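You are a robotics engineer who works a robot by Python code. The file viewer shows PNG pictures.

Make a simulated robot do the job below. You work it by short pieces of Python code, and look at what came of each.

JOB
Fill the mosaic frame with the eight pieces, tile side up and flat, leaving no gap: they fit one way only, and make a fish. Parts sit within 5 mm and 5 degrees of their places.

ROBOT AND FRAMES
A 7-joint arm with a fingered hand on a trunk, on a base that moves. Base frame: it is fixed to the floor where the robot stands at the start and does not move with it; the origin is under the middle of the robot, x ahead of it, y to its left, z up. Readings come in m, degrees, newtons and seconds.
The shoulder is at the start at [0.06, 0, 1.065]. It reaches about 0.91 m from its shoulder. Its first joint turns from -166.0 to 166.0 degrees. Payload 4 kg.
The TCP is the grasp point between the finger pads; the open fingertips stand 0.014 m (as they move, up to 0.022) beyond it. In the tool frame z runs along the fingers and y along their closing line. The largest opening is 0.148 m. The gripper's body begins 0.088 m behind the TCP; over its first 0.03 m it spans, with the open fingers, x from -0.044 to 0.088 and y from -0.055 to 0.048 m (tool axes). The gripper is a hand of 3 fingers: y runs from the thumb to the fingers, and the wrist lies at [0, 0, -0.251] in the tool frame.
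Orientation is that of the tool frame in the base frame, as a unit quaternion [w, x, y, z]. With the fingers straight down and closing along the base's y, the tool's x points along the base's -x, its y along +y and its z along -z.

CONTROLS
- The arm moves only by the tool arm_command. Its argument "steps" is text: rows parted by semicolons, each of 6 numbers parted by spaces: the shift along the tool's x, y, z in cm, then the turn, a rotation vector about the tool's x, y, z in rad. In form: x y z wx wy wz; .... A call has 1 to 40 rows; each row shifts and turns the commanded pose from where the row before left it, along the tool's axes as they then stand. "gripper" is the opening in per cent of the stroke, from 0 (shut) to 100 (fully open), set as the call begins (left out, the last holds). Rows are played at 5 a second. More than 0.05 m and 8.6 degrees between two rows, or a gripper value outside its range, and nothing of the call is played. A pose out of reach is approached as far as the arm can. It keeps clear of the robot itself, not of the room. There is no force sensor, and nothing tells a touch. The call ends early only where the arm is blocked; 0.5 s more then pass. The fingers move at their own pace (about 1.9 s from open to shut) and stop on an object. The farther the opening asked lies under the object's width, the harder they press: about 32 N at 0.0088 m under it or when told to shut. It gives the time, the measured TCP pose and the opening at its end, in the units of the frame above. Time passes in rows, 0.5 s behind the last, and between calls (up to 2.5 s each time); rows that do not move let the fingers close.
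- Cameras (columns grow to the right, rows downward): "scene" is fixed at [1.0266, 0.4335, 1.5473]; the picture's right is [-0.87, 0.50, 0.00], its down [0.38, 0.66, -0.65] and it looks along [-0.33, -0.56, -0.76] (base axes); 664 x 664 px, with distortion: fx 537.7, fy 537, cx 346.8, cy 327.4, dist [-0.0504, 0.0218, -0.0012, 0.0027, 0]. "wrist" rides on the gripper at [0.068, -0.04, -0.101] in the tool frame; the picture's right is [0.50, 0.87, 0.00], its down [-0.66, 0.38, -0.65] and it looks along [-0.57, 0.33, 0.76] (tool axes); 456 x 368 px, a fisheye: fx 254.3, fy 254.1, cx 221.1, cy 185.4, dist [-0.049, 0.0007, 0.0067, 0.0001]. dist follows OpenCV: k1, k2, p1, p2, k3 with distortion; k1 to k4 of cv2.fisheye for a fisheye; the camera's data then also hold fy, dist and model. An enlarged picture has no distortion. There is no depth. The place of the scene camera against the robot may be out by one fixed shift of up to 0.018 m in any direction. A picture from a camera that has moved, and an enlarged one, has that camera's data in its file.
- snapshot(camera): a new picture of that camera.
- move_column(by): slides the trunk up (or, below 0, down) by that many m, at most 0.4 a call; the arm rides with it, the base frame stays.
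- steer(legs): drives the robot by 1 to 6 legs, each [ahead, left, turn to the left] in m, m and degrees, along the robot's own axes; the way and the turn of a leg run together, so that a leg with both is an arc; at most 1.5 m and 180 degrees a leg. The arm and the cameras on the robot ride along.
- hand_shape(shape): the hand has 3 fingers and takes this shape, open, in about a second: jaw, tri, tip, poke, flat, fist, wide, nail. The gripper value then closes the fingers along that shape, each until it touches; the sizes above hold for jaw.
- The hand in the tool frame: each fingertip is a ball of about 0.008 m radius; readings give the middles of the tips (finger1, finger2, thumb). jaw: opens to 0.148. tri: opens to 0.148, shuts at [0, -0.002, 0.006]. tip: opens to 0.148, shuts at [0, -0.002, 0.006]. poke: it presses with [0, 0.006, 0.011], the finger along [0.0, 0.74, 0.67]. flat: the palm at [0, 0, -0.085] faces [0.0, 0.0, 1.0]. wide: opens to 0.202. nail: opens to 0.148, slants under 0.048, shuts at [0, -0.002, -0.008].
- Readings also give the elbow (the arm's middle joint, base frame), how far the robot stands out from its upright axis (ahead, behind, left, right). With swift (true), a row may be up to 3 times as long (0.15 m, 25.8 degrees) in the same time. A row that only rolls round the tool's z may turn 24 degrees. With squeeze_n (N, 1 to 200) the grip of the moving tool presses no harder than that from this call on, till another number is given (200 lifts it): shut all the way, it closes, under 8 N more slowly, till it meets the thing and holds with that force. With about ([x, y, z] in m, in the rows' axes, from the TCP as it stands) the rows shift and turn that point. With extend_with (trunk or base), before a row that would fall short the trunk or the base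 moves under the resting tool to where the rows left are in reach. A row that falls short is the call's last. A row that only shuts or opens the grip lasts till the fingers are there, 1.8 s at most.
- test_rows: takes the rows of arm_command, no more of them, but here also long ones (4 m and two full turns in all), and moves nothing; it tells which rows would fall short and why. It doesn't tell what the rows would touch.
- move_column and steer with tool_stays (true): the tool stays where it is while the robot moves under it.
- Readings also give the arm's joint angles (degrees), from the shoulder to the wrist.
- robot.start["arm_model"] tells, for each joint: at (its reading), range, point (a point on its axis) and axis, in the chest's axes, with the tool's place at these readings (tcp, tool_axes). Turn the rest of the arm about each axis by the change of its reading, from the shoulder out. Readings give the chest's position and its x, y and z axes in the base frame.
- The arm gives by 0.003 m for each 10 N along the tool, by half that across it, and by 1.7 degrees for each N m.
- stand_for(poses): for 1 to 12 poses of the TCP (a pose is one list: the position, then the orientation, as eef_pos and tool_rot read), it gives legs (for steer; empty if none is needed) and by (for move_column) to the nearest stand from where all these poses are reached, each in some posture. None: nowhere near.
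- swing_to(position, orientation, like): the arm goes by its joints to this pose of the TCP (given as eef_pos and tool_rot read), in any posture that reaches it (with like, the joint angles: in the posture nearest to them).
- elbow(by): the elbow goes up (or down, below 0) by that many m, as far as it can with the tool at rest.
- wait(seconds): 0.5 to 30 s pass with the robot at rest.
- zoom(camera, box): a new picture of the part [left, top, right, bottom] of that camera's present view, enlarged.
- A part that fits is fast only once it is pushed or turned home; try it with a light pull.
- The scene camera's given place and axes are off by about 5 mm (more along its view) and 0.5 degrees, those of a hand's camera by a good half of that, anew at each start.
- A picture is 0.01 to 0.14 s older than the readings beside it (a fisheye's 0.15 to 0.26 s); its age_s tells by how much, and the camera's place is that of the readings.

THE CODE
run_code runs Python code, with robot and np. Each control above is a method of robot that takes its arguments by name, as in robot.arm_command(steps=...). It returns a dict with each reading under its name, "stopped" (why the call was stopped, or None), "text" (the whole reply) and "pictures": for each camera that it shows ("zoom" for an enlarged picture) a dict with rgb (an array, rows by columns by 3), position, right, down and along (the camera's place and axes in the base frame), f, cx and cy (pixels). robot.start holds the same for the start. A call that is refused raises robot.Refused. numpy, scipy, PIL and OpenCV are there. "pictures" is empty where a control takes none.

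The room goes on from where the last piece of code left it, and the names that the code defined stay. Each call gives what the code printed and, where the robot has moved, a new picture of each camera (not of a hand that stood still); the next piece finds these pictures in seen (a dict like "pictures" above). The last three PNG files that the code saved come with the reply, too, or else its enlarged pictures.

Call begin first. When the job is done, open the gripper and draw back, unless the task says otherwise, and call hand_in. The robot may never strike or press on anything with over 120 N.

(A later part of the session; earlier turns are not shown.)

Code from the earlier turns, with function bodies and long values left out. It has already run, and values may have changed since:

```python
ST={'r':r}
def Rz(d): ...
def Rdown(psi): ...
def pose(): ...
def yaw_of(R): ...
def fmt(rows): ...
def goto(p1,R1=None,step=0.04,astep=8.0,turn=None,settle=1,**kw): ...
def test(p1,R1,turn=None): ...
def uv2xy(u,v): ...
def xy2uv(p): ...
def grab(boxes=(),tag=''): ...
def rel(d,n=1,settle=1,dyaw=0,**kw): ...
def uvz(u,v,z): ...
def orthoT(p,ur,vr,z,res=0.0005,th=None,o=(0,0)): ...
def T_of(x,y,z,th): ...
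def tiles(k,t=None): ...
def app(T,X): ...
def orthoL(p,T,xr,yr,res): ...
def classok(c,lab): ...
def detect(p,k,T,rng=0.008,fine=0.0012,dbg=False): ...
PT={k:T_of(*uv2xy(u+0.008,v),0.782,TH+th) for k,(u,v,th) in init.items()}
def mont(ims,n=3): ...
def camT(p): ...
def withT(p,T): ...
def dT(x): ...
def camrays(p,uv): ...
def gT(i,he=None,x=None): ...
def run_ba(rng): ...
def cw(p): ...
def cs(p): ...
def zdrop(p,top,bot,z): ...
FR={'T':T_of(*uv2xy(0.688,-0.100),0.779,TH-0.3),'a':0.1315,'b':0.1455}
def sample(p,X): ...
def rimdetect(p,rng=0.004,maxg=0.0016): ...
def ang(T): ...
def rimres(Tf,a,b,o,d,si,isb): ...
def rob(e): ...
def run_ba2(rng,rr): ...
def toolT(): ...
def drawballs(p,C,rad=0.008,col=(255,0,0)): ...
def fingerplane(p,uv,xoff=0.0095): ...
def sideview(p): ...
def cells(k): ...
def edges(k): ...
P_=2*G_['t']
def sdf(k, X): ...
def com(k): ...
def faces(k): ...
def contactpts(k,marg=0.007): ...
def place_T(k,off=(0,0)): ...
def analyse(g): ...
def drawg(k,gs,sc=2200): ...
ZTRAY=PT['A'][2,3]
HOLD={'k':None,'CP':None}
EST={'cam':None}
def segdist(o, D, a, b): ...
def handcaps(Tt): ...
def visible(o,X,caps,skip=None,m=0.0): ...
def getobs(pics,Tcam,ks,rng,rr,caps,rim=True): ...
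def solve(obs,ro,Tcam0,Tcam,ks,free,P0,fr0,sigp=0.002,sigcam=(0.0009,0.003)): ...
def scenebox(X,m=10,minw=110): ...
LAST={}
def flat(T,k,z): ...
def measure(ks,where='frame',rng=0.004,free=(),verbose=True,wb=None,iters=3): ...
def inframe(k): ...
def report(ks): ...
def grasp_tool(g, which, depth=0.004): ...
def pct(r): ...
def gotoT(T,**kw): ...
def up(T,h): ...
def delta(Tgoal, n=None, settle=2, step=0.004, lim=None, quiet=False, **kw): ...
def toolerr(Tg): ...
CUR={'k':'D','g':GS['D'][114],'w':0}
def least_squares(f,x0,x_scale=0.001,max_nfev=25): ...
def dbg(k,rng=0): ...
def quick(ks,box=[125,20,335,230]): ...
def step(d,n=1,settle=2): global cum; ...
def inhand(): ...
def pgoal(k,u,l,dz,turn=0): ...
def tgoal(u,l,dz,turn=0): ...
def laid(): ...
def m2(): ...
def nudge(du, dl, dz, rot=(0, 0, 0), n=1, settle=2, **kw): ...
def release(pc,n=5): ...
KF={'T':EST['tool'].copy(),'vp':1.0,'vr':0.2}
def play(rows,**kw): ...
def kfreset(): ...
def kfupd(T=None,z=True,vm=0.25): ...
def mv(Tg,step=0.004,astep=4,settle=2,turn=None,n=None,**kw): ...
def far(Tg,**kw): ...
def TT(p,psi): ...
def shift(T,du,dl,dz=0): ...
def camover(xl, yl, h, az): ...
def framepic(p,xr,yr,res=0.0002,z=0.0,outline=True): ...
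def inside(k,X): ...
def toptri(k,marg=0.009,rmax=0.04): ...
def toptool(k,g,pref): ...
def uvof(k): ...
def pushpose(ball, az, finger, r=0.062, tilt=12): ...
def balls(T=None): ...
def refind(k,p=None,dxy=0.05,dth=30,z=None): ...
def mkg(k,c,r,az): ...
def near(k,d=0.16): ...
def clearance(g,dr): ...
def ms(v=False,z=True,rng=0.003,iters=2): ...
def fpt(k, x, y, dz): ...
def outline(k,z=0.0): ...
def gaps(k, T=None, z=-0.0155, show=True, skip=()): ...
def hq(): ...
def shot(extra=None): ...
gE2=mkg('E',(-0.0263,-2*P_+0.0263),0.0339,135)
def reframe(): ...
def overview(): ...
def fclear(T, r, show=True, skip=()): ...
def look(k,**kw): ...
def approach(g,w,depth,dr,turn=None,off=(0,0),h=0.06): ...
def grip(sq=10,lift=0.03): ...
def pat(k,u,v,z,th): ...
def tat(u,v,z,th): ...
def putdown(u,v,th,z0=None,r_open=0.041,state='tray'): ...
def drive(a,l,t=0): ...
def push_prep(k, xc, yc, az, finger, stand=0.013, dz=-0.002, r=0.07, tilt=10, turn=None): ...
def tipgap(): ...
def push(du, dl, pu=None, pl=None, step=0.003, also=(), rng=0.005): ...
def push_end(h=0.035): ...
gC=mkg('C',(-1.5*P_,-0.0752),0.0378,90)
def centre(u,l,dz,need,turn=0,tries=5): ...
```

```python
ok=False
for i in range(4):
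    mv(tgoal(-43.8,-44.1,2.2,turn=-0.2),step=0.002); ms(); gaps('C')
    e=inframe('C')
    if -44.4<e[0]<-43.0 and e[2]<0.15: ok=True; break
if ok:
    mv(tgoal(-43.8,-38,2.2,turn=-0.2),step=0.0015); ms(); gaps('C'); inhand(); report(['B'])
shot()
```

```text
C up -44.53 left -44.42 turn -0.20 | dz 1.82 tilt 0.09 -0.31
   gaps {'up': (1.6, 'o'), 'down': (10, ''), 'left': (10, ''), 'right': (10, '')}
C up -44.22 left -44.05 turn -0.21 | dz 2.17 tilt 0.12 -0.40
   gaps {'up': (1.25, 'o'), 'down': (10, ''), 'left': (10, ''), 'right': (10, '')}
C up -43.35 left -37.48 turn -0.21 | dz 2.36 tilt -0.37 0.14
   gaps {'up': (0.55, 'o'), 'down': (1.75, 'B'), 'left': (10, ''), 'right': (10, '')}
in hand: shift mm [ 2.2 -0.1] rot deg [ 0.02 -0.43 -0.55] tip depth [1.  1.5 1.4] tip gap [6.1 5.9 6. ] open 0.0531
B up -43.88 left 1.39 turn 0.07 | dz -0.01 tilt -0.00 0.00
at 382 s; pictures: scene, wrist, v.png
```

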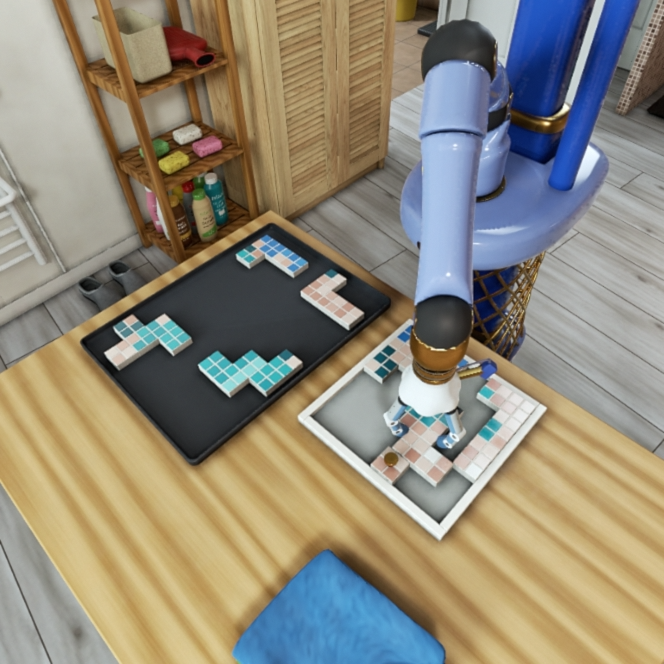

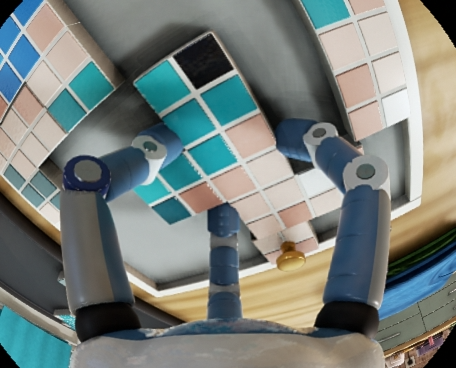

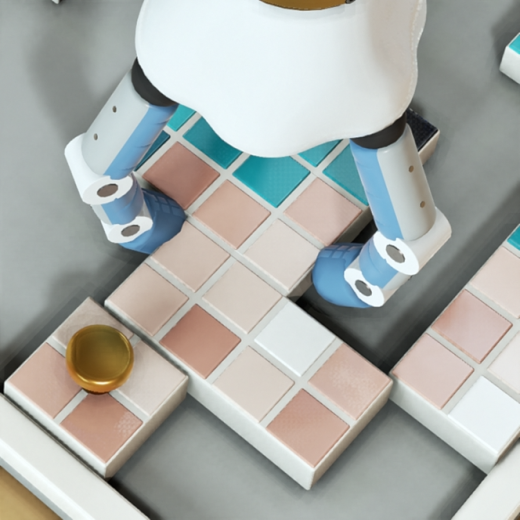

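```python
mv(tgoal(-43.8,-25,1.8,turn=-0.1),step=0.002); ms(); gaps('C')
mv(tgoal(-43.8,-25,0.6),step=0.002); ms(z=False); fclear(EST['tool'],0.042)
release(pct(0.042),6); mv(up(KF['T'],0.012),step=0.004,settle=0); mv(up(KF['T'],0.022),step=0.01)
measure(laid(),rng=0.005); kfupd(); report(['C','B'])
push_prep('C',0.057,3*P_,-90,'f2'); 
mv(shift(KF['T'],0,tipgap()-7.5),step=0.003,settle=0); push(0,-inframe('C')[1]-4); shot()
```

```text
C up -43.22 left -23.57 turn -0.15 | dz 1.50 tilt 0.08 -0.12
   gaps {'up': (0.4, 'o'), 'down': (1.75, 'B'), 'left': (10, ''), 'right': (10, '')}
C up -43.79 left -25.29 turn -0.13 | dz 0.58 tilt 0.12 0.01
   fingers (side, height): [('f1', {}), ('f2', {}), ('th', {})]
0.0681 [[0.0372, 0.0211, 0.0057], [-0.0357, 0.0214, 0.0054], [-0.0001, -0.0418, 0.0058]]
{'B': 'w11 s24 e0.20', 'C': 'w23 s24 e0.13', 'G': 'w8 s0 e0.11', 'D': 'w8 s15 e0.20', 'rim': 'w[15, 0, 25, 5] s168 e0.12', 'dcam': [-0.6, -0.3, -0.2], 'sdcam': [0.21, 0.23, 0.11]}
C up -43.72 left -25.15 turn -0.20 | dz 0.00 tilt 0.00 0.00
B up -43.95 left 1.31 turn 0.09 | dz -0.01 tilt 0.00 0.00
   fingers (side, height): [('f1', {'C': (3.8, 8.2)}), ('f2', {'C': (13.5, -10.0)}), ('th', {'C': (3.0, 8.2)})]
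far err mm [ 2. -1. -1.] yaw -104.0 joints [-19.5, 44.0, 8.0, 88.6, 5.3, 43.6, 52.3]
far err mm [-0.3  0.4 -0.2] yaw -103.8 joints [-19.7, 46.6, 8.0, 89.1, 5.3, 40.5, 51.8]
{'B': 'w17 s23 e0.21', 'C': 'w37 s20 e0.14', 'G': 'w2 s0 e0.06', 'D': 'w8 s4 e0.27', 'rim': 'w[9, 11, 30, 3] s165 e0.11', 'dcam': [0.5, -0.9, 0.5], 'sdcam': [0.19, 0.19, 0.09]}
tool-goal mm [-0.81  0.84 -0.48] deg [-0.    0.39  0.13]
tool-goal mm [ 0.08 -0.13  0.72] deg [-0.03 -0.32  0.12]
tip to piece 13.55
C up -43.09 left -3.83 turn -0.64 | dz 0.00 tilt -0.00 -0.00
   gaps {'up': (0.5, 'o'), 'down': (2.25, 'B'), 'left': (5.05, 'rim'), 'right': (10, '')}
tip to piece 7.87 frame [ 0.6876 -0.1111] 16.44
at 398 s; pictures: scene, wrist, v.png
```

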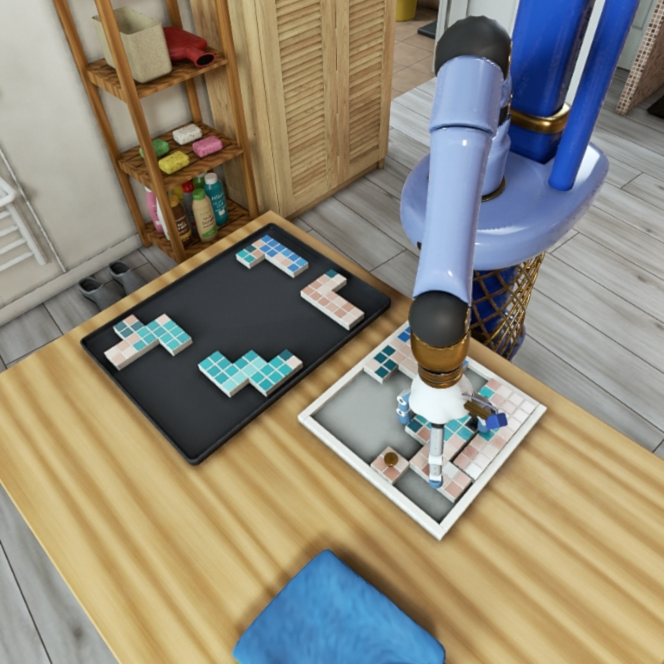

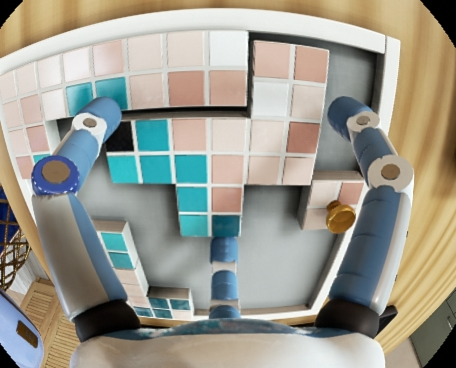

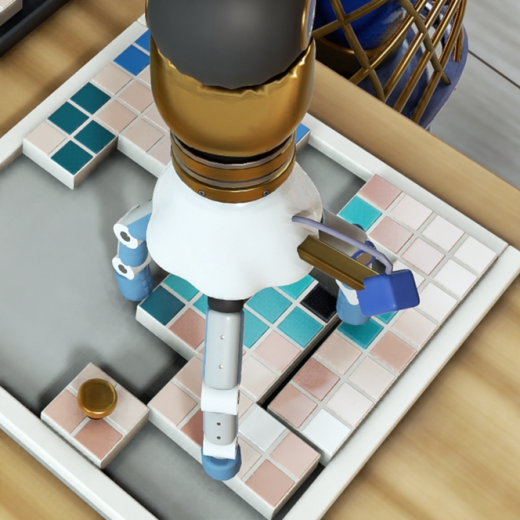

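```python
push(0,4.9,step=0.0015)
if inframe('C')[1]<0.5: push(0,1.2-inframe('C')[1],step=0.0015)
push_end()
push_prep('C',3*P_,0.067,180,'th',r=0.05,tilt=14)
mv(shift(KF['T'],tipgap()-7.5,0),step=0.003,settle=0); push(6,0.3,step=0.0015); shot()
```

```text
C up -43.30 left -0.51 turn -1.15 | dz -0.00 tilt -0.00 -0.00
   gaps {'up': (10, ''), 'down': (2.3, 'B'), 'left': (1.35, 'B'), 'right': (10, '')}
tip to piece 7.18 frame [ 0.6876 -0.1111] 16.45
C up -43.22 left 1.41 turn -0.56 | dz -0.00 tilt -0.00 -0.00
   gaps {'up': (10, ''), 'down': (2.05, 'B'), 'left': (-0.2, 'rim'), 'right': (10, '')}
tip to piece 6.82 frame [ 0.6876 -0.111 ] 16.47
{'B': 'w16 s11 e0.23', 'C': 'w39 s18 e0.15', 'G': 'w4 s0 e0.35', 'D': 'w10 s18 e0.32', 'rim': 'w[30, 9, 50, 0] s167 e0.09', 'dcam': [-0.2, -0.7, -0.4], 'sdcam': [0.23, 0.21, 0.09]}
B up -43.87 left 1.19 turn 0.12 | dz 0.01 tilt 0.00 0.00
C up -43.12 left 1.40 turn -0.56 | dz -0.01 tilt -0.00 -0.00
G up -0.96 left -1.65 turn -0.41 | dz 0.00 tilt 0.00 0.00
D up -0.45 left -1.20 turn 0.08 | dz -0.00 tilt -0.00 0.00
   fingers (side, height): [('f1', {'B': (-16.2, 8.1)}), ('f2', {'C': (-15.9, 8.2)}), ('th', {'C': (13.5, -10.0)})]
far err mm [-0.2 -0.7  0.9] yaw -73.6 joints [-40.7, 38.2, -1.6, 100.1, -15.5, 31.9, 52.9]
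far err mm [-3.1 -0.5 -1. ] yaw -73.5 joints [-41.5, 41.5, -2.5, 100.3, -16.0, 28.5, 54.1]
{'B': 'w16 s3 e0.12', 'C': 'w28 s35 e0.19', 'G': 'w1 s10 e0.11', 'D': 'w0 s26 e0.28', 'rim': 'w[4, 12, 40, 0] s157 e0.29', 'dcam': [-1.2, -0.6, -1.3], 'sdcam': [0.24, 0.27, 0.1]}
tool-goal mm [-2.99  0.86 -1.11] deg [-0.11 -0.05 -0.07]
tool-goal mm [ 1.31 -0.35  0.17] deg [-0.05 -0.11 -0.01]
tip to piece 11.98
C up -38.46 left 1.28 turn -0.40 | dz -0.01 tilt 0.00 -0.00
   gaps {'up': (10, ''), 'down': (6.4, 'B'), 'left': (-0.15, 'rim'), 'right': (1.9, 'o')}
tip to piece 6.72 frame [ 0.6876 -0.111 ] 16.47
at 410 s; pictures: scene, wrist, v.png
```

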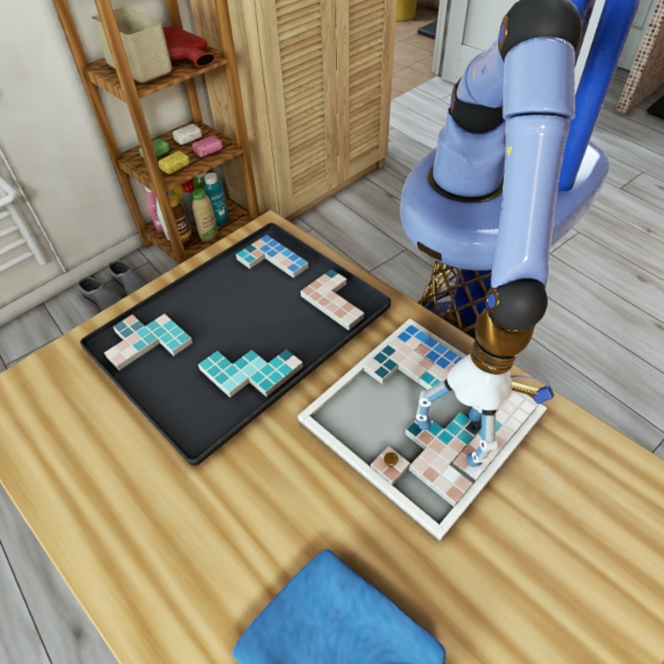

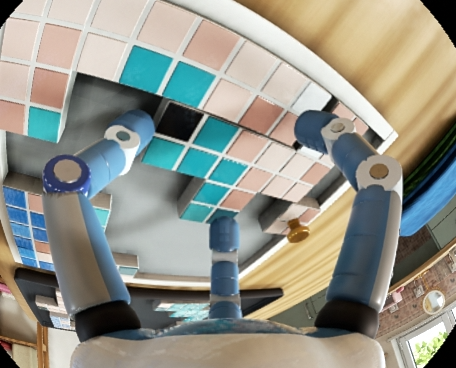

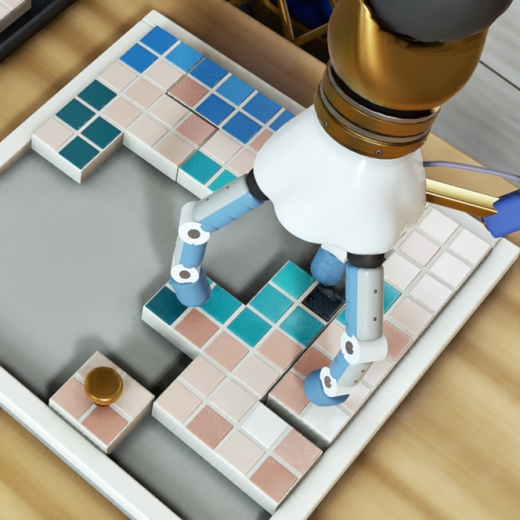

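```python
push(35,0.3); push(0.9-inframe('C')[0],0,step=0.0015)
if inframe('C')[0]<0.3: push(1.1-inframe('C')[0],0,step=0.0015)
push_end()
push_prep('B',5*P_,0.030,180,'th',r=0.07,tilt=8,dz=0.004,stand=0.011); shot()
```

```text
C up -3.65 left 1.15 turn -0.01 | dz -0.02 tilt 0.00 -0.00
   gaps {'up': (4.7, 'o'), 'down': (10, ''), 'left': (-0.1, 'rim'), 'right': (2.15, 'o')}
tip to piece 7.19 frame [ 0.6876 -0.1111] 16.51
C up 1.01 left 1.11 turn 0.12 | dz -0.00 tilt 0.00 -0.00
   gaps {'up': (-0.1, 'o'), 'down': (10, ''), 'left': (-0.2, 'rim'), 'right': (2.15, 'o')}
tip to piece 6.82 frame [ 0.6877 -0.1112] 16.5
{'B': 'w10 s7 e0.25', 'C': 'w33 s36 e0.18', 'G': 'w0 s4 e0.04', 'D': 'w0 s28 e0.35', 'rim': 'w[23, 0, 43, 0] s140 e0.24', 'dcam': [-0.7, -1.2, 0.7], 'sdcam': [0.3, 0.28, 0.16]}
B up -43.89 left 1.24 turn -0.01 | dz 0.01 tilt 0.00 0.00
C up 0.99 left 1.08 turn 0.09 | dz -0.00 tilt -0.00 -0.00
G up -1.00 left -2.00 turn 0.03 | dz 0.00 tilt -0.00 0.00
D up -0.62 left -1.14 turn 0.13 | dz 0.00 tilt 0.00 0.00
   fingers (side, height): [('f1', {}), ('f2', {}), ('th', {'B': (11.5, -4.0), 'rim': (-2.9, 1.4)})]
far err mm [-0.2  0.9 -0. ] yaw -73.7 joints [-43.0, 37.3, 3.6, 100.5, -13.2, 37.4, 56.9]
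far err mm [ 1.2 -0.5 -1. ] yaw -73.7 joints [-43.5, 40.4, 2.9, 100.7, -13.7, 34.1, 57.5]
{'B': 'w39 s23 e0.15', 'C': 'w21 s36 e0.16', 'G': 'w8 s24 e0.19', 'D': 'w0 s28 e0.34', 'rim': 'w[0, 3, 17, 0] s151 e0.20', 'dcam': [-0.5, -0.7, -0.6], 'sdcam': [0.27, 0.28, 0.17]}
tool-goal mm [ 0.42  0.65 -0.43] deg [-0.05 -0.04 -0.07]
tool-goal mm [ 1.22 -0.64 -0.5 ] deg [ 0.03 -0.09 -0.03]
tip to piece 10.2
at 420 s; pictures: scene, wrist, v.png
```

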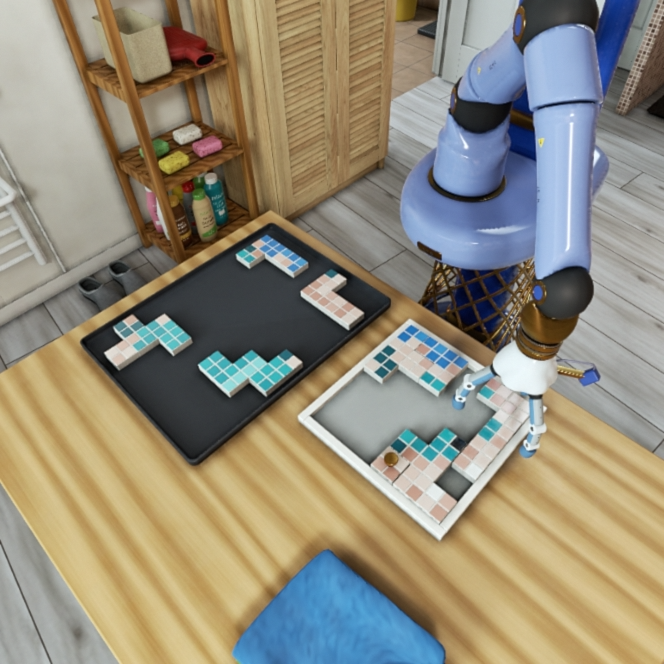

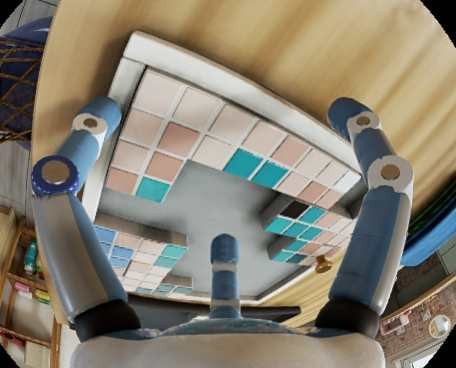

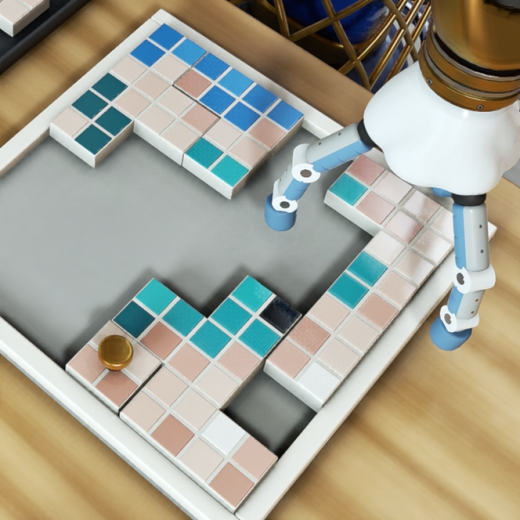

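```python
push(18,0,pu=15,step=0.002,rng=0.006); report(['C']); shot()
```

```text
B up -33.63 left 1.32 turn 0.21 | dz 0.02 tilt -0.00 0.00
   gaps {'up': (10, ''), 'down': (10, ''), 'left': (-0.65, 'rim'), 'right': (1.55, 'C')}
tip to piece 4.35 frame [ 0.6877 -0.1112] 16.45
C up 0.92 left 1.21 turn 0.18 | dz -0.01 tilt -0.00 -0.00
at 423 s; pictures: scene, wrist, v.png
```

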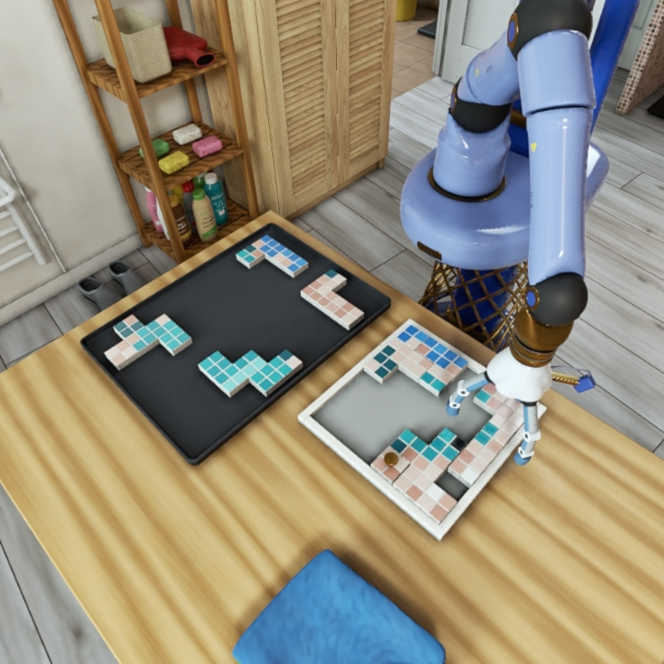

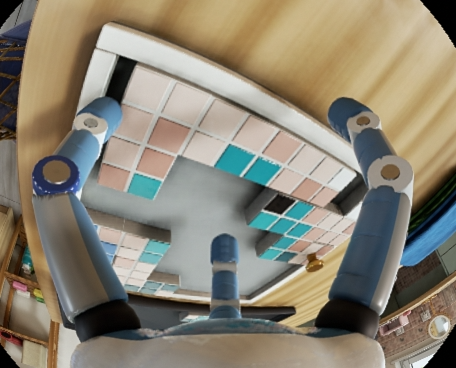

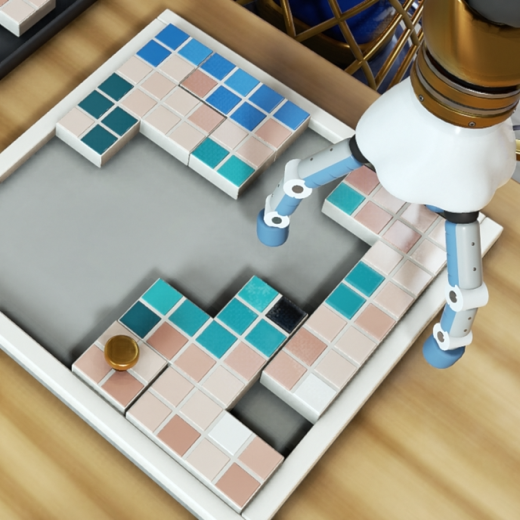

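```python
push(13,0,step=0.002,rng=0.006)
mv(shift(KF['T'],-3.5,0,0),settle=0); mv(shift(KF['T'],0,0,-4.5),step=0.002); measure(laid(),rng=0.003,iters=2,verbose=False); print(tipgap())
mv(shift(KF['T'],tipgap()-7.2,0),step=0.003,settle=0); push(-inframe('B')[0]-2.5,0,step=0.002)
push(1.9-inframe('B')[0],0,step=0.0015)
if inframe('B')[0]<1.3: push(2.1-inframe('B')[0],0,step=0.0015)
push_end(); shot(overview())
```

```text
B up -26.39 left 1.21 turn 0.19 | dz -0.00 tilt -0.00 0.00
   gaps {'up': (10, ''), 'down': (10, ''), 'left': (-0.5, 'rim'), 'right': (1.4, 'C')}
tip to piece -1.35 frame [ 0.6877 -0.1112] 16.51
-2.6
B up -2.36 left 1.32 turn 0.11 | dz 0.00 tilt 0.00 0.00
   gaps {'up': (4.45, 'C'), 'down': (10, ''), 'left': (-0.45, 'rim'), 'right': (1.4, 'C')}
tip to piece 10.56 frame [ 0.6877 -0.1112] 16.54
B up 1.97 left 1.32 turn 0.09 | dz 0.00 tilt 0.00 0.00
   gaps {'up': (0.2, 'C'), 'down': (10, ''), 'left': (-0.45, 'rim'), 'right': (1.4, 'C')}
tip to piece 11.42 frame [ 0.6876 -0.1112] 16.57
{'B': 'w0 s1 e0.01', 'C': 'w32 s36 e0.17', 'G': 'w5 s24 e0.13', 'D': 'w0 s27 e0.32', 'rim': 'w[0, 11, 42, 0] s132 e0.17', 'dcam': [1.0, -0.0, 0.7], 'sdcam': [0.34, 0.35, 0.14]}
B up 1.93 left 1.15 turn 0.11 | dz 0.00 tilt -0.00 0.00
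C up 1.20 left 0.94 turn 0.05 | dz 0.00 tilt 0.00 -0.00
G up -0.92 left -1.82 turn -0.08 | dz -0.00 tilt -0.00 0.00
D up -0.68 left -1.02 turn 0.01 | dz 0.00 tilt 0.00 0.00
at 434 s; pictures: scene, wrist, v.png
```

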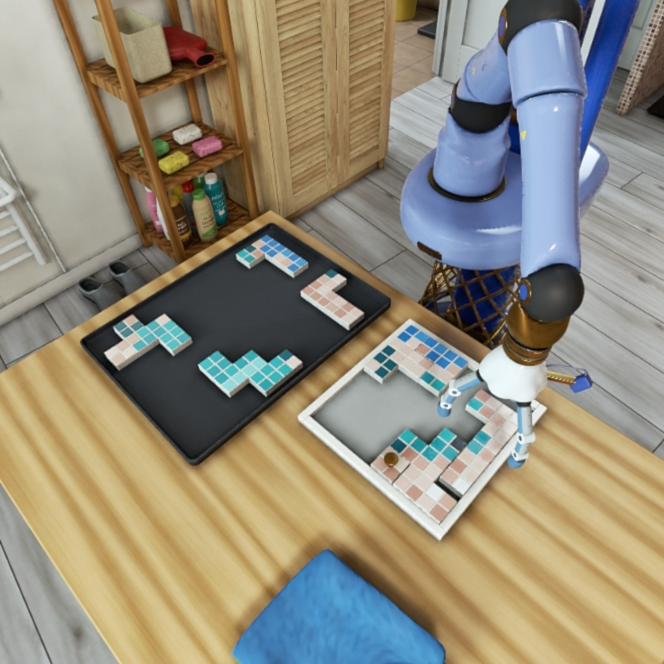

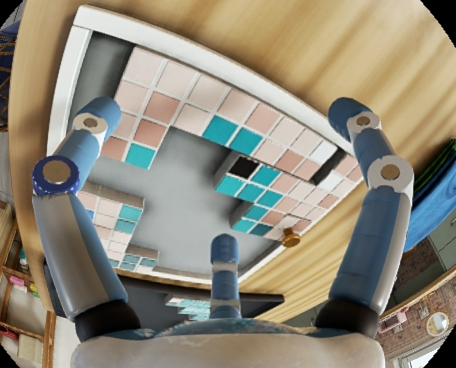

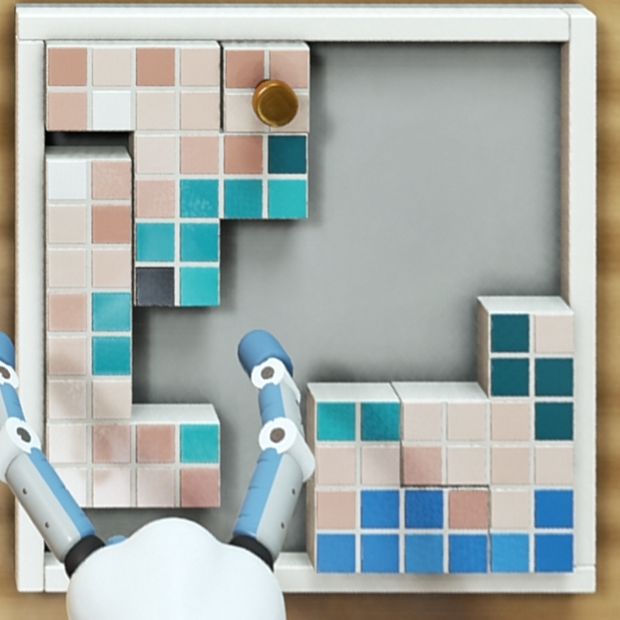

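```python
def nobs(k): return sum(1 for o in LAST['obs'] if LAST['ks'][o[1]]==k)
def push(du,dl,pu=None,pl=None,step=0.003,also=(),rng=0.005):
    k=CUR['pk']; mv(shift(KF['T'],du,dl),step=step)
    for j in (k,)+tuple(also): PT[j]=shift(PT[j],du if pu is None else pu,dl if pl is None else pl)
    measure(laid(),rng=rng,verbose=False)
    if nobs(k)<12: raise RuntimeError('lost piece '+k)
    report([k]+list(also)); gaps(k,z=0); print('seen',nobs(k),'tip to piece',tipgap(),'frame',xy2uv(FR['T'][:2,3]).round(4),round(ang(FR['T']),2))
PT['B']=shift(PT['B'],-14,0); measure(laid(),rng=0.005); report(['B']); assert nobs('B')>20
push_prep('B',5*P_,0.030,180,'th',r=0.07,tilt=10,dz=-0.002,stand=0.011)
mv(shift(KF['T'],tipgap()-7.2,0),step=0.003,settle=0); push(-inframe('B')[0]-2.5,0,step=0.002)
push(1.9-inframe('B')[0],0,step=0.0015)
if inframe('B')[0]<1.3: push(2.1-inframe('B')[0],0,step=0.0015)
push_end(); shot(overview())
```

```text
{'B': 'w31 s26 e0.20', 'C': 'w32 s36 e0.18', 'G': 'w5 s24 e0.13', 'D': 'w0 s26 e0.30', 'rim': 'w[0, 11, 46, 0] s133 e0.19', 'dcam': [1.0, -0.3, 0.8], 'sdcam': [0.27, 0.29, 0.13]}
B up -11.83 left 1.09 turn 0.20 | dz 0.01 tilt -0.00 -0.00
   fingers (side, height): [('f1', {}), ('f2', {'C': (9.3, 8.2)}), ('th', {'B': (11.5, -10.0)})]
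far err mm [ 1.2 -0.8 -2.2] yaw -73.1 joints [-41.9, 41.2, 2.2, 96.7, -14.1, 35.7, 54.9]
far err mm [-0.5  0.  -0.4] yaw -73.1 joints [-42.5, 42.7, 1.8, 96.9, -14.4, 34.0, 55.6]
{'B': 'w38 s26 e0.21', 'C': 'w25 s38 e0.17', 'G': 'w3 s24 e0.14', 'D': 'w0 s26 e0.30', 'rim': 'w[0, 7, 49, 0] s139 e0.19', 'dcam': [0.3, -0.4, -0.7], 'sdcam': [0.26, 0.27, 0.14]}
tool-goal mm [-0.74  0.74 -0.65] deg [-0.06  0.16  0.23]
tool-goal mm [ 0.83 -0.23 -0.29] deg [0.   0.14 0.25]
tip to piece 10.7
B up -2.45 left 0.75 turn 0.48 | dz 0.02 tilt -0.00 0.00
   gaps {'up': (4.5, 'C'), 'down': (10, ''), 'left': (-0.55, 'rim'), 'right': (1.05, 'C')}
seen 56 tip to piece 7.22 frame [ 0.6877 -0.1112] 16.57
B up 1.53 left 1.01 turn 0.35 | dz -0.02 tilt -0.00 0.00
   gaps {'up': (0.5, 'C'), 'down': (10, ''), 'left': (-0.55, 'rim'), 'right': (1.15, 'C')}
seen 57 tip to piece 7.03 frame [ 0.6877 -0.1112] 16.56
{'B': 'w39 s26 e0.24', 'C': 'w32 s37 e0.18', 'G': 'w5 s22 e0.13', 'D': 'w0 s25 e0.28', 'rim': 'w[2, 12, 39, 0] s143 e0.18', 'dcam': [-0.4, -0.6, -0.1], 'sdcam': [0.25, 0.28, 0.12]}
B up 1.99 left 0.95 turn 0.29 | dz 0.01 tilt -0.00 0.00
C up 1.12 left 0.95 turn 0.06 | dz -0.01 tilt 0.00 -0.00
G up -0.95 left -1.87 turn -0.11 | dz -0.00 tilt -0.00 0.00
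D up -0.69 left -1.05 turn 0.01 | dz 0.00 tilt 0.00 0.00
at 443 s; pictures: scene, wrist, v.png
```

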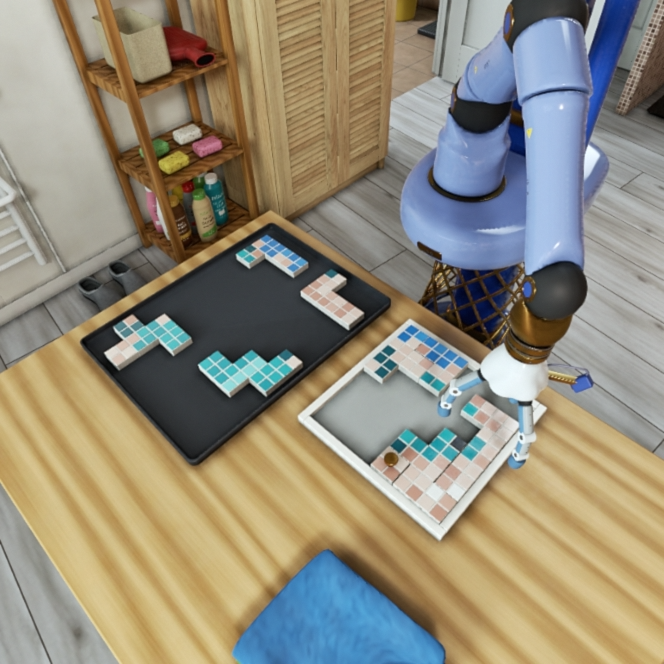

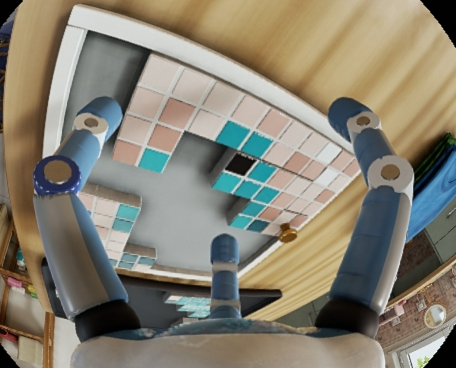

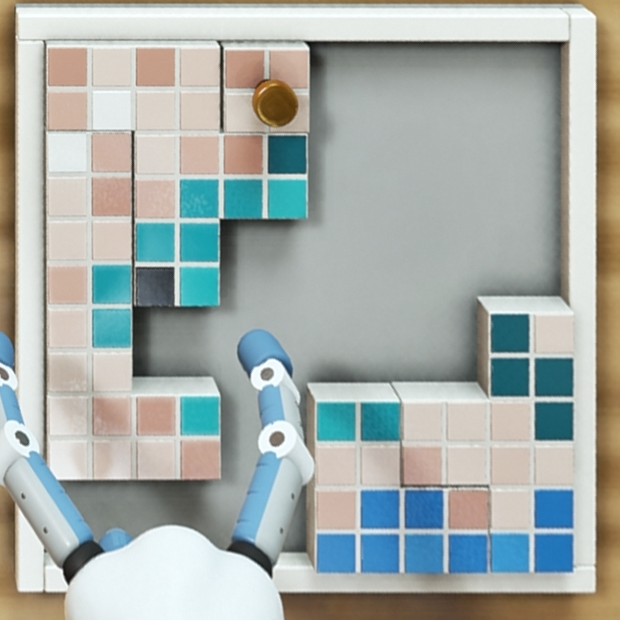

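```python
mv(up(KF['T'],0.05),step=0.02,settle=0)
far(up(PT['E']@grasp_tool(gE2,2,0),0.09),settle=0,gripper=pct(0.041))
approach(gE2,2,0.0,0.007); grip(12,lift=0.028)
if app(PT['E'],np.r_[com('E'),0])[2]-ZTRAY>0.022:
    mv(up(KF['T'],0.045),step=0.012,settle=0); fclear(tgoal(1,-1,12),0.04)
    far(tgoal(1,-1,68),step=0.025,settle=0); far(tgoal(1,-1,26),step=0.012,settle=3)
    ms(True,rng=0.006,iters=3); inhand(); gaps('E'); report(laid())
shot()
```

```text
far err mm [ 0.1 -2.1 -1. ] yaw -88.5 joints [34.6, 28.0, -4.4, 111.2, 3.3, 41.1, -25.1]
   fingers (side, height): [('f1', {'E': (11.9, -11.2)}), ('f2', {'E': (13.7, -11.2)}), ('th', {'E': (13.7, -11.2)})]
far err mm [-1.1 -3.5 -2.1] yaw -88.5 joints [36.6, 31.8, -2.1, 112.1, 1.9, 36.4, -24.0]
far err mm [ 1.  -0.1 -2.3] yaw -88.5 joints [36.5, 37.5, -1.8, 112.1, 2.2, 30.6, -24.0]
{'E': 'w20 s12 e0.15', 'dcam': [0.7, -1.3, -0.6], 'sdcam': [0.35, 0.37, 0.25]}
tool-goal mm [ 0.25  0.68 -2.13] deg [ 0.06  0.   -0.02]
tool-goal mm [ 0.78  0.85 -0.21] deg [-0.01  0.08 -0.07]
tool-goal mm [0.   0.16 0.69] deg [ 0.06  0.01 -0.02]
0.0504 [[0.0291, 0.0169, 0.0053], [-0.0275, 0.0157, 0.0044], [0.0004, -0.0308, 0.0057]]
in hand: shift mm [0.7 1. ] rot deg [-0.25 -0.03 -0.18] tip depth [-0.9 -1.8 -0.7] tip gap [5.7 5.2 5. ] open 0.0504
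{'E': 'w15 s10 e0.11', 'dcam': [-1.1, -1.2, -1.0], 'sdcam': [0.57, 0.35, 0.68]}
in hand: shift mm [0.9 1.7] rot deg [-0.17 -0.65 -0.47] tip depth [-0.8 -1.2 -0.8] tip gap [5.1 4.6 5.7] open 0.0496
height 0.026830209110960235
   fingers (side, height): [('f1', {'B': (-7.4, 1.5)}), ('f2', {'G': (-7.0, 0.7)}), ('th', {'rim': (-0.9, 6.7)})]
far err mm [-0.5 -2.3  0.8] yaw -89.2 joints [-34.7, 29.3, 3.5, 113.1, -1.6, 37.2, 55.5]
far err mm [ 1.9 -2.1  0.4] yaw -89.0 joints [-34.9, 34.8, 3.1, 113.4, -1.9, 31.4, 55.5]
{'B': 'w15 s17 e0.25', 'C': 'w0 s18 e0.18', 'G': 'w2 s6 e0.08', 'D': 'w9 s13 e0.29', 'E': 'w15 s21 e0.13', 'rim': 'w[0, 23, 24, 0] s92 e0.14', 'dcam': [1.0, -1.0, -0.0], 'sdcam': [0.26, 0.22, 0.12]}
E up 2.78 left -2.10 turn -0.46 | dz 27.56 tilt 0.15 0.69
in hand: shift mm [1.1 2.6] rot deg [ 0.31 -0.71 -0.18] tip depth [-0.  -0.8 -0.2] tip gap [5.5 4.5 5.1] open 0.0498
   gaps {'up': (-0.45, 'B'), 'down': (3.2, 'rim'), 'left': (-3.5, 'B'), 'right': (0.7, 'G')}
B up 1.81 left 1.00 turn 0.23 | dz -0.01 tilt 0.00 0.00
C up 1.03 left 1.09 turn 0.17 | dz -0.00 tilt 0.00 -0.00
G up -0.82 left -2.01 turn -0.11 | dz -0.00 tilt -0.00 0.00
D up -0.57 left -1.12 turn 0.06 | dz 0.00 tilt -0.00 -0.00
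at 466 s; pictures: scene, wrist, v.png
```

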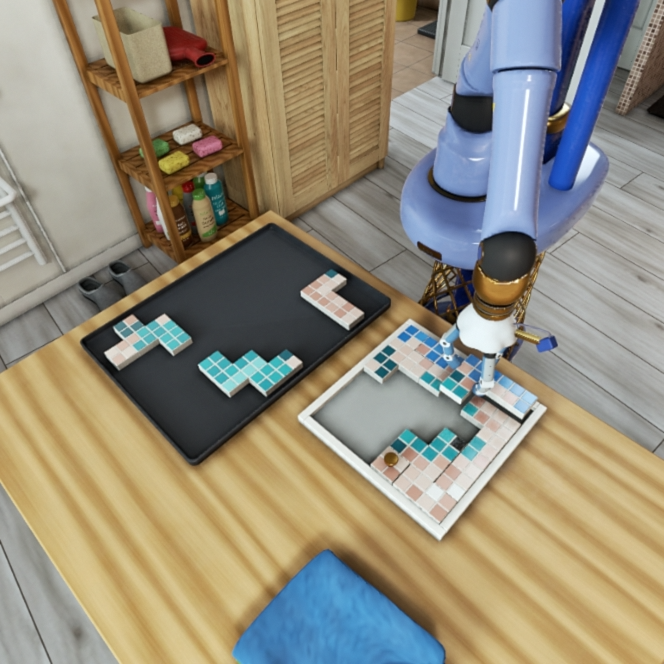

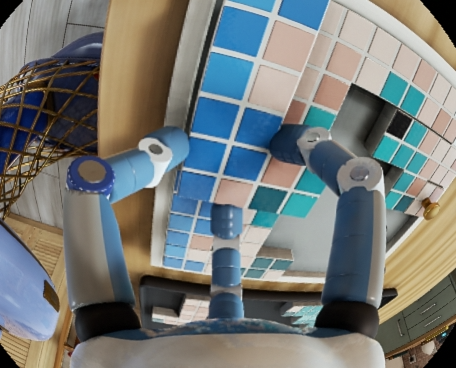

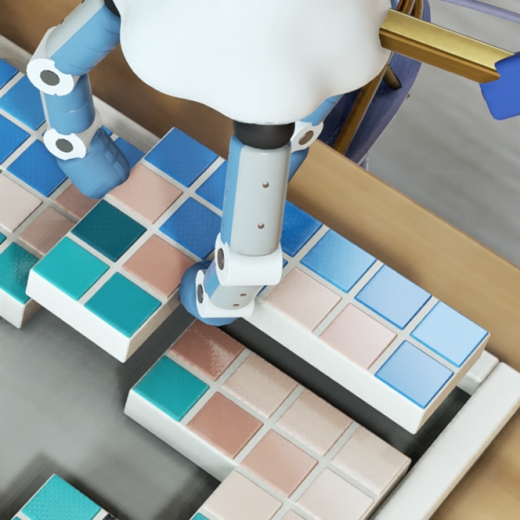

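```python
if centre(0.9,-1.0,18,1.0):
    mv(tgoal(0.9,-1.0,13.3),step=0.0016); ms(); gaps('E'); inhand()
shot()
```

```text
E up 1.37 left 0.03 turn 0.16 | dz 17.79 tilt -0.17 -0.10
   gaps {'up': (1.25, 'B'), 'down': (2.25, 'rim'), 'left': (1.05, 'rim'), 'right': (2.7, 'G')}
E up 0.67 left 1.02 turn 0.16 | dz 13.77 tilt -0.03 -0.12
   gaps {'up': (2.1, 'B'), 'down': (1.55, 'rim'), 'left': (-0.0, 'rim'), 'right': (3.95, 'G')}
in hand: shift mm [1.1 2.7] rot deg [ 0.11 -0.73 -0.37] tip depth [-0.1 -1.5 -0.5] tip gap [5.5 4.5 5.1] open 0.0492
at 469 s; pictures: scene, wrist, v.png
```

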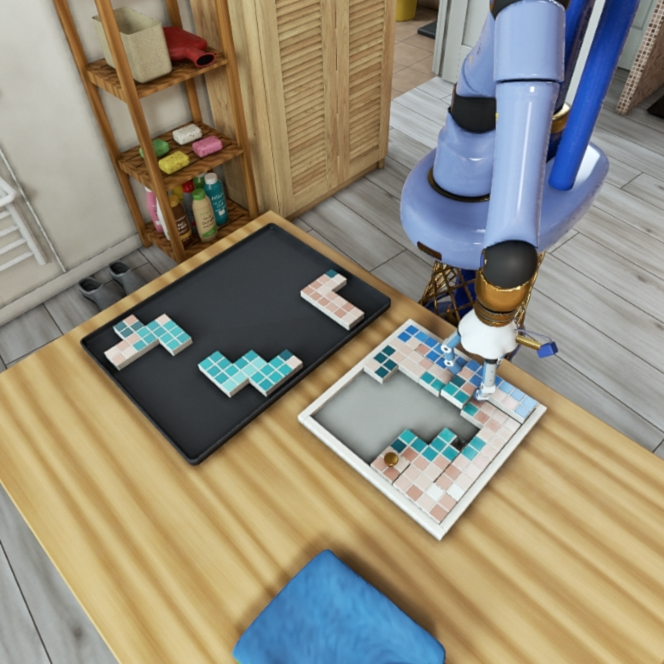

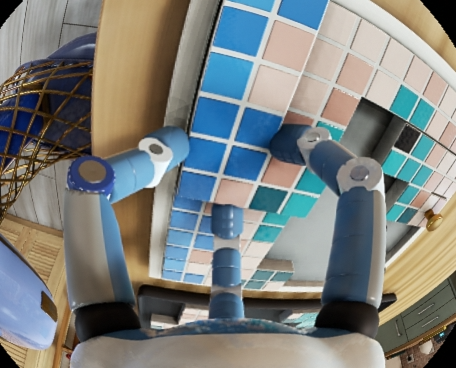

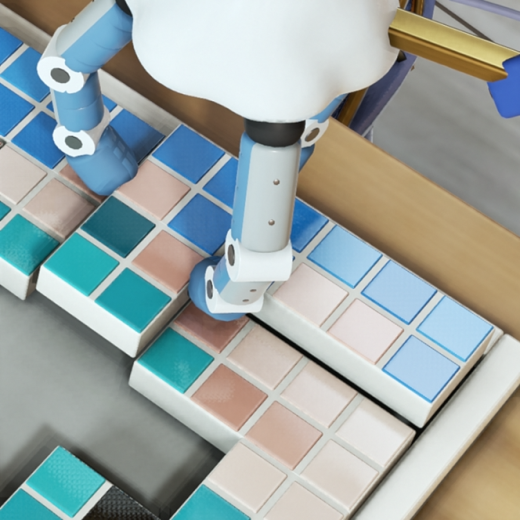

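```python
for i in range(4):
    mv(tgoal(1.2,-1.4,11.8),step=0.0016); ms(); g=gaps('E')
    if g['left'][0]>1.7 and g['down'][0]>1.6: break
mv(shift(KF['T'],0,0,10.9-inframe('E')[3])); ms(z=False); gaps('E'); inhand(); fclear(EST['tool'],0.039); shot()
```

```text
E up 0.25 left -0.88 turn 0.12 | dz 11.54 tilt -0.11 -0.09
   gaps {'up': (2.5, 'B'), 'down': (1.15, 'rim'), 'left': (1.95, 'rim'), 'right': (2.05, 'G')}
E up 0.99 left -1.43 turn -0.07 | dz 11.37 tilt -0.18 -0.23
   gaps {'up': (1.45, 'B'), 'down': (2.05, 'rim'), 'left': (2.5, 'rim'), 'right': (1.55, 'G')}
E up 0.98 left -1.44 turn -0.06 | dz 11.38 tilt -0.20 -0.24
   gaps {'up': (1.5, 'B'), 'down': (2.05, 'rim'), 'left': (2.5, 'rim'), 'right': (1.5, 'G')}
in hand: shift mm [1.  2.7] rot deg [-0.01 -0.79 -0.19] tip depth [-0.  -1.3 -0.4] tip gap [5.4 4.5 5.2] open 0.0496
   fingers (side, height): [('f1', {'B': (-5.7, 0.6)}), ('f2', {'G': (-8.2, -0.2)}), ('th', {'rim': (-0.8, 5.4)})]
at 471 s; pictures: scene, wrist, v.png
```

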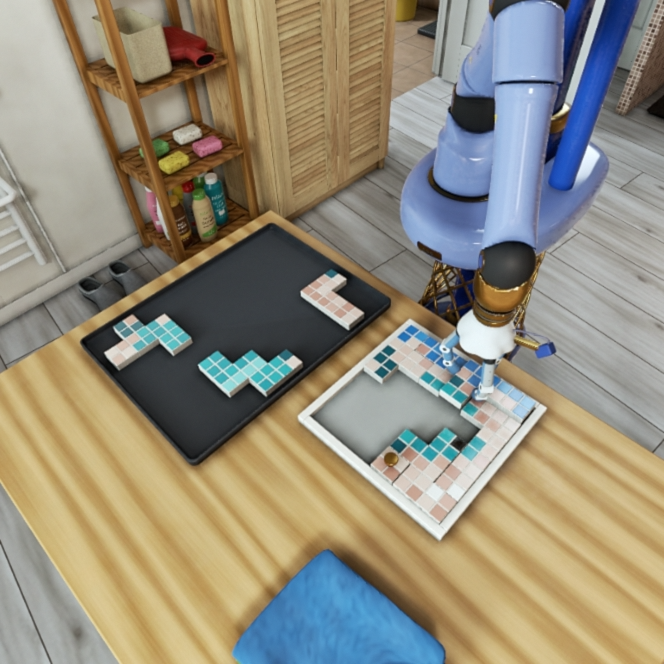

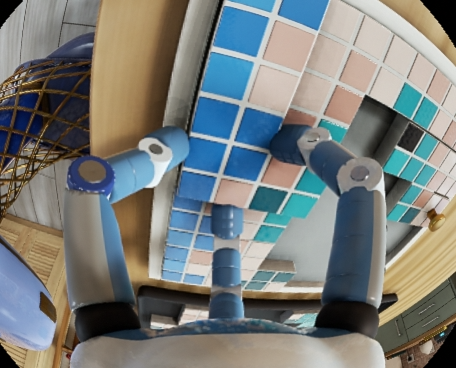

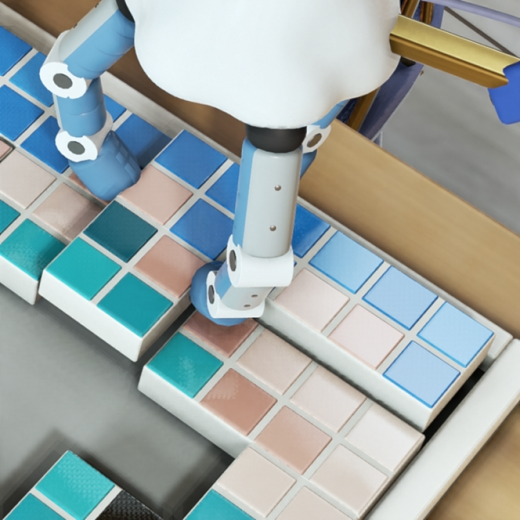

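```python
release(pct(0.039),6); mv(up(KF['T'],0.01),step=0.004,settle=0); mv(up(KF['T'],0.03),step=0.01)
measure(laid(),free=['E'],rng=0.005); kfupd(); report(laid()); shot(overview())
```

```text
0.0609 [[0.0347, 0.0202, 0.0056], [-0.0344, 0.02, 0.0059], [0.001, -0.0395, 0.0058]]
{'B': 'w24 s22 e0.30', 'C': 'w0 s20 e0.20', 'G': 'w20 s16 e0.17', 'E': 'w17 s28 e0.16', 'D': 'w10 s13 e0.28', 'rim': 'w[0, 45, 24, 0] s123 e0.07', 'dcam': [0.9, -0.8, -0.3], 'sdcam': [0.27, 0.26, 0.12]}
B up 1.58 left 1.06 turn 0.37 | dz 0.01 tilt 0.00 0.00
C up 1.00 left 1.18 turn 0.15 | dz -0.00 tilt 0.00 -0.00
G up -0.81 left -1.90 turn 0.06 | dz 0.01 tilt -0.00 0.00
E up 2.81 left -0.82 turn 0.15 | dz 0.02 tilt -0.04 0.26
D up -0.52 left -1.10 turn 0.12 | dz -0.00 tilt -0.00 -0.00
at 475 s; pictures: scene, wrist, v.png
```

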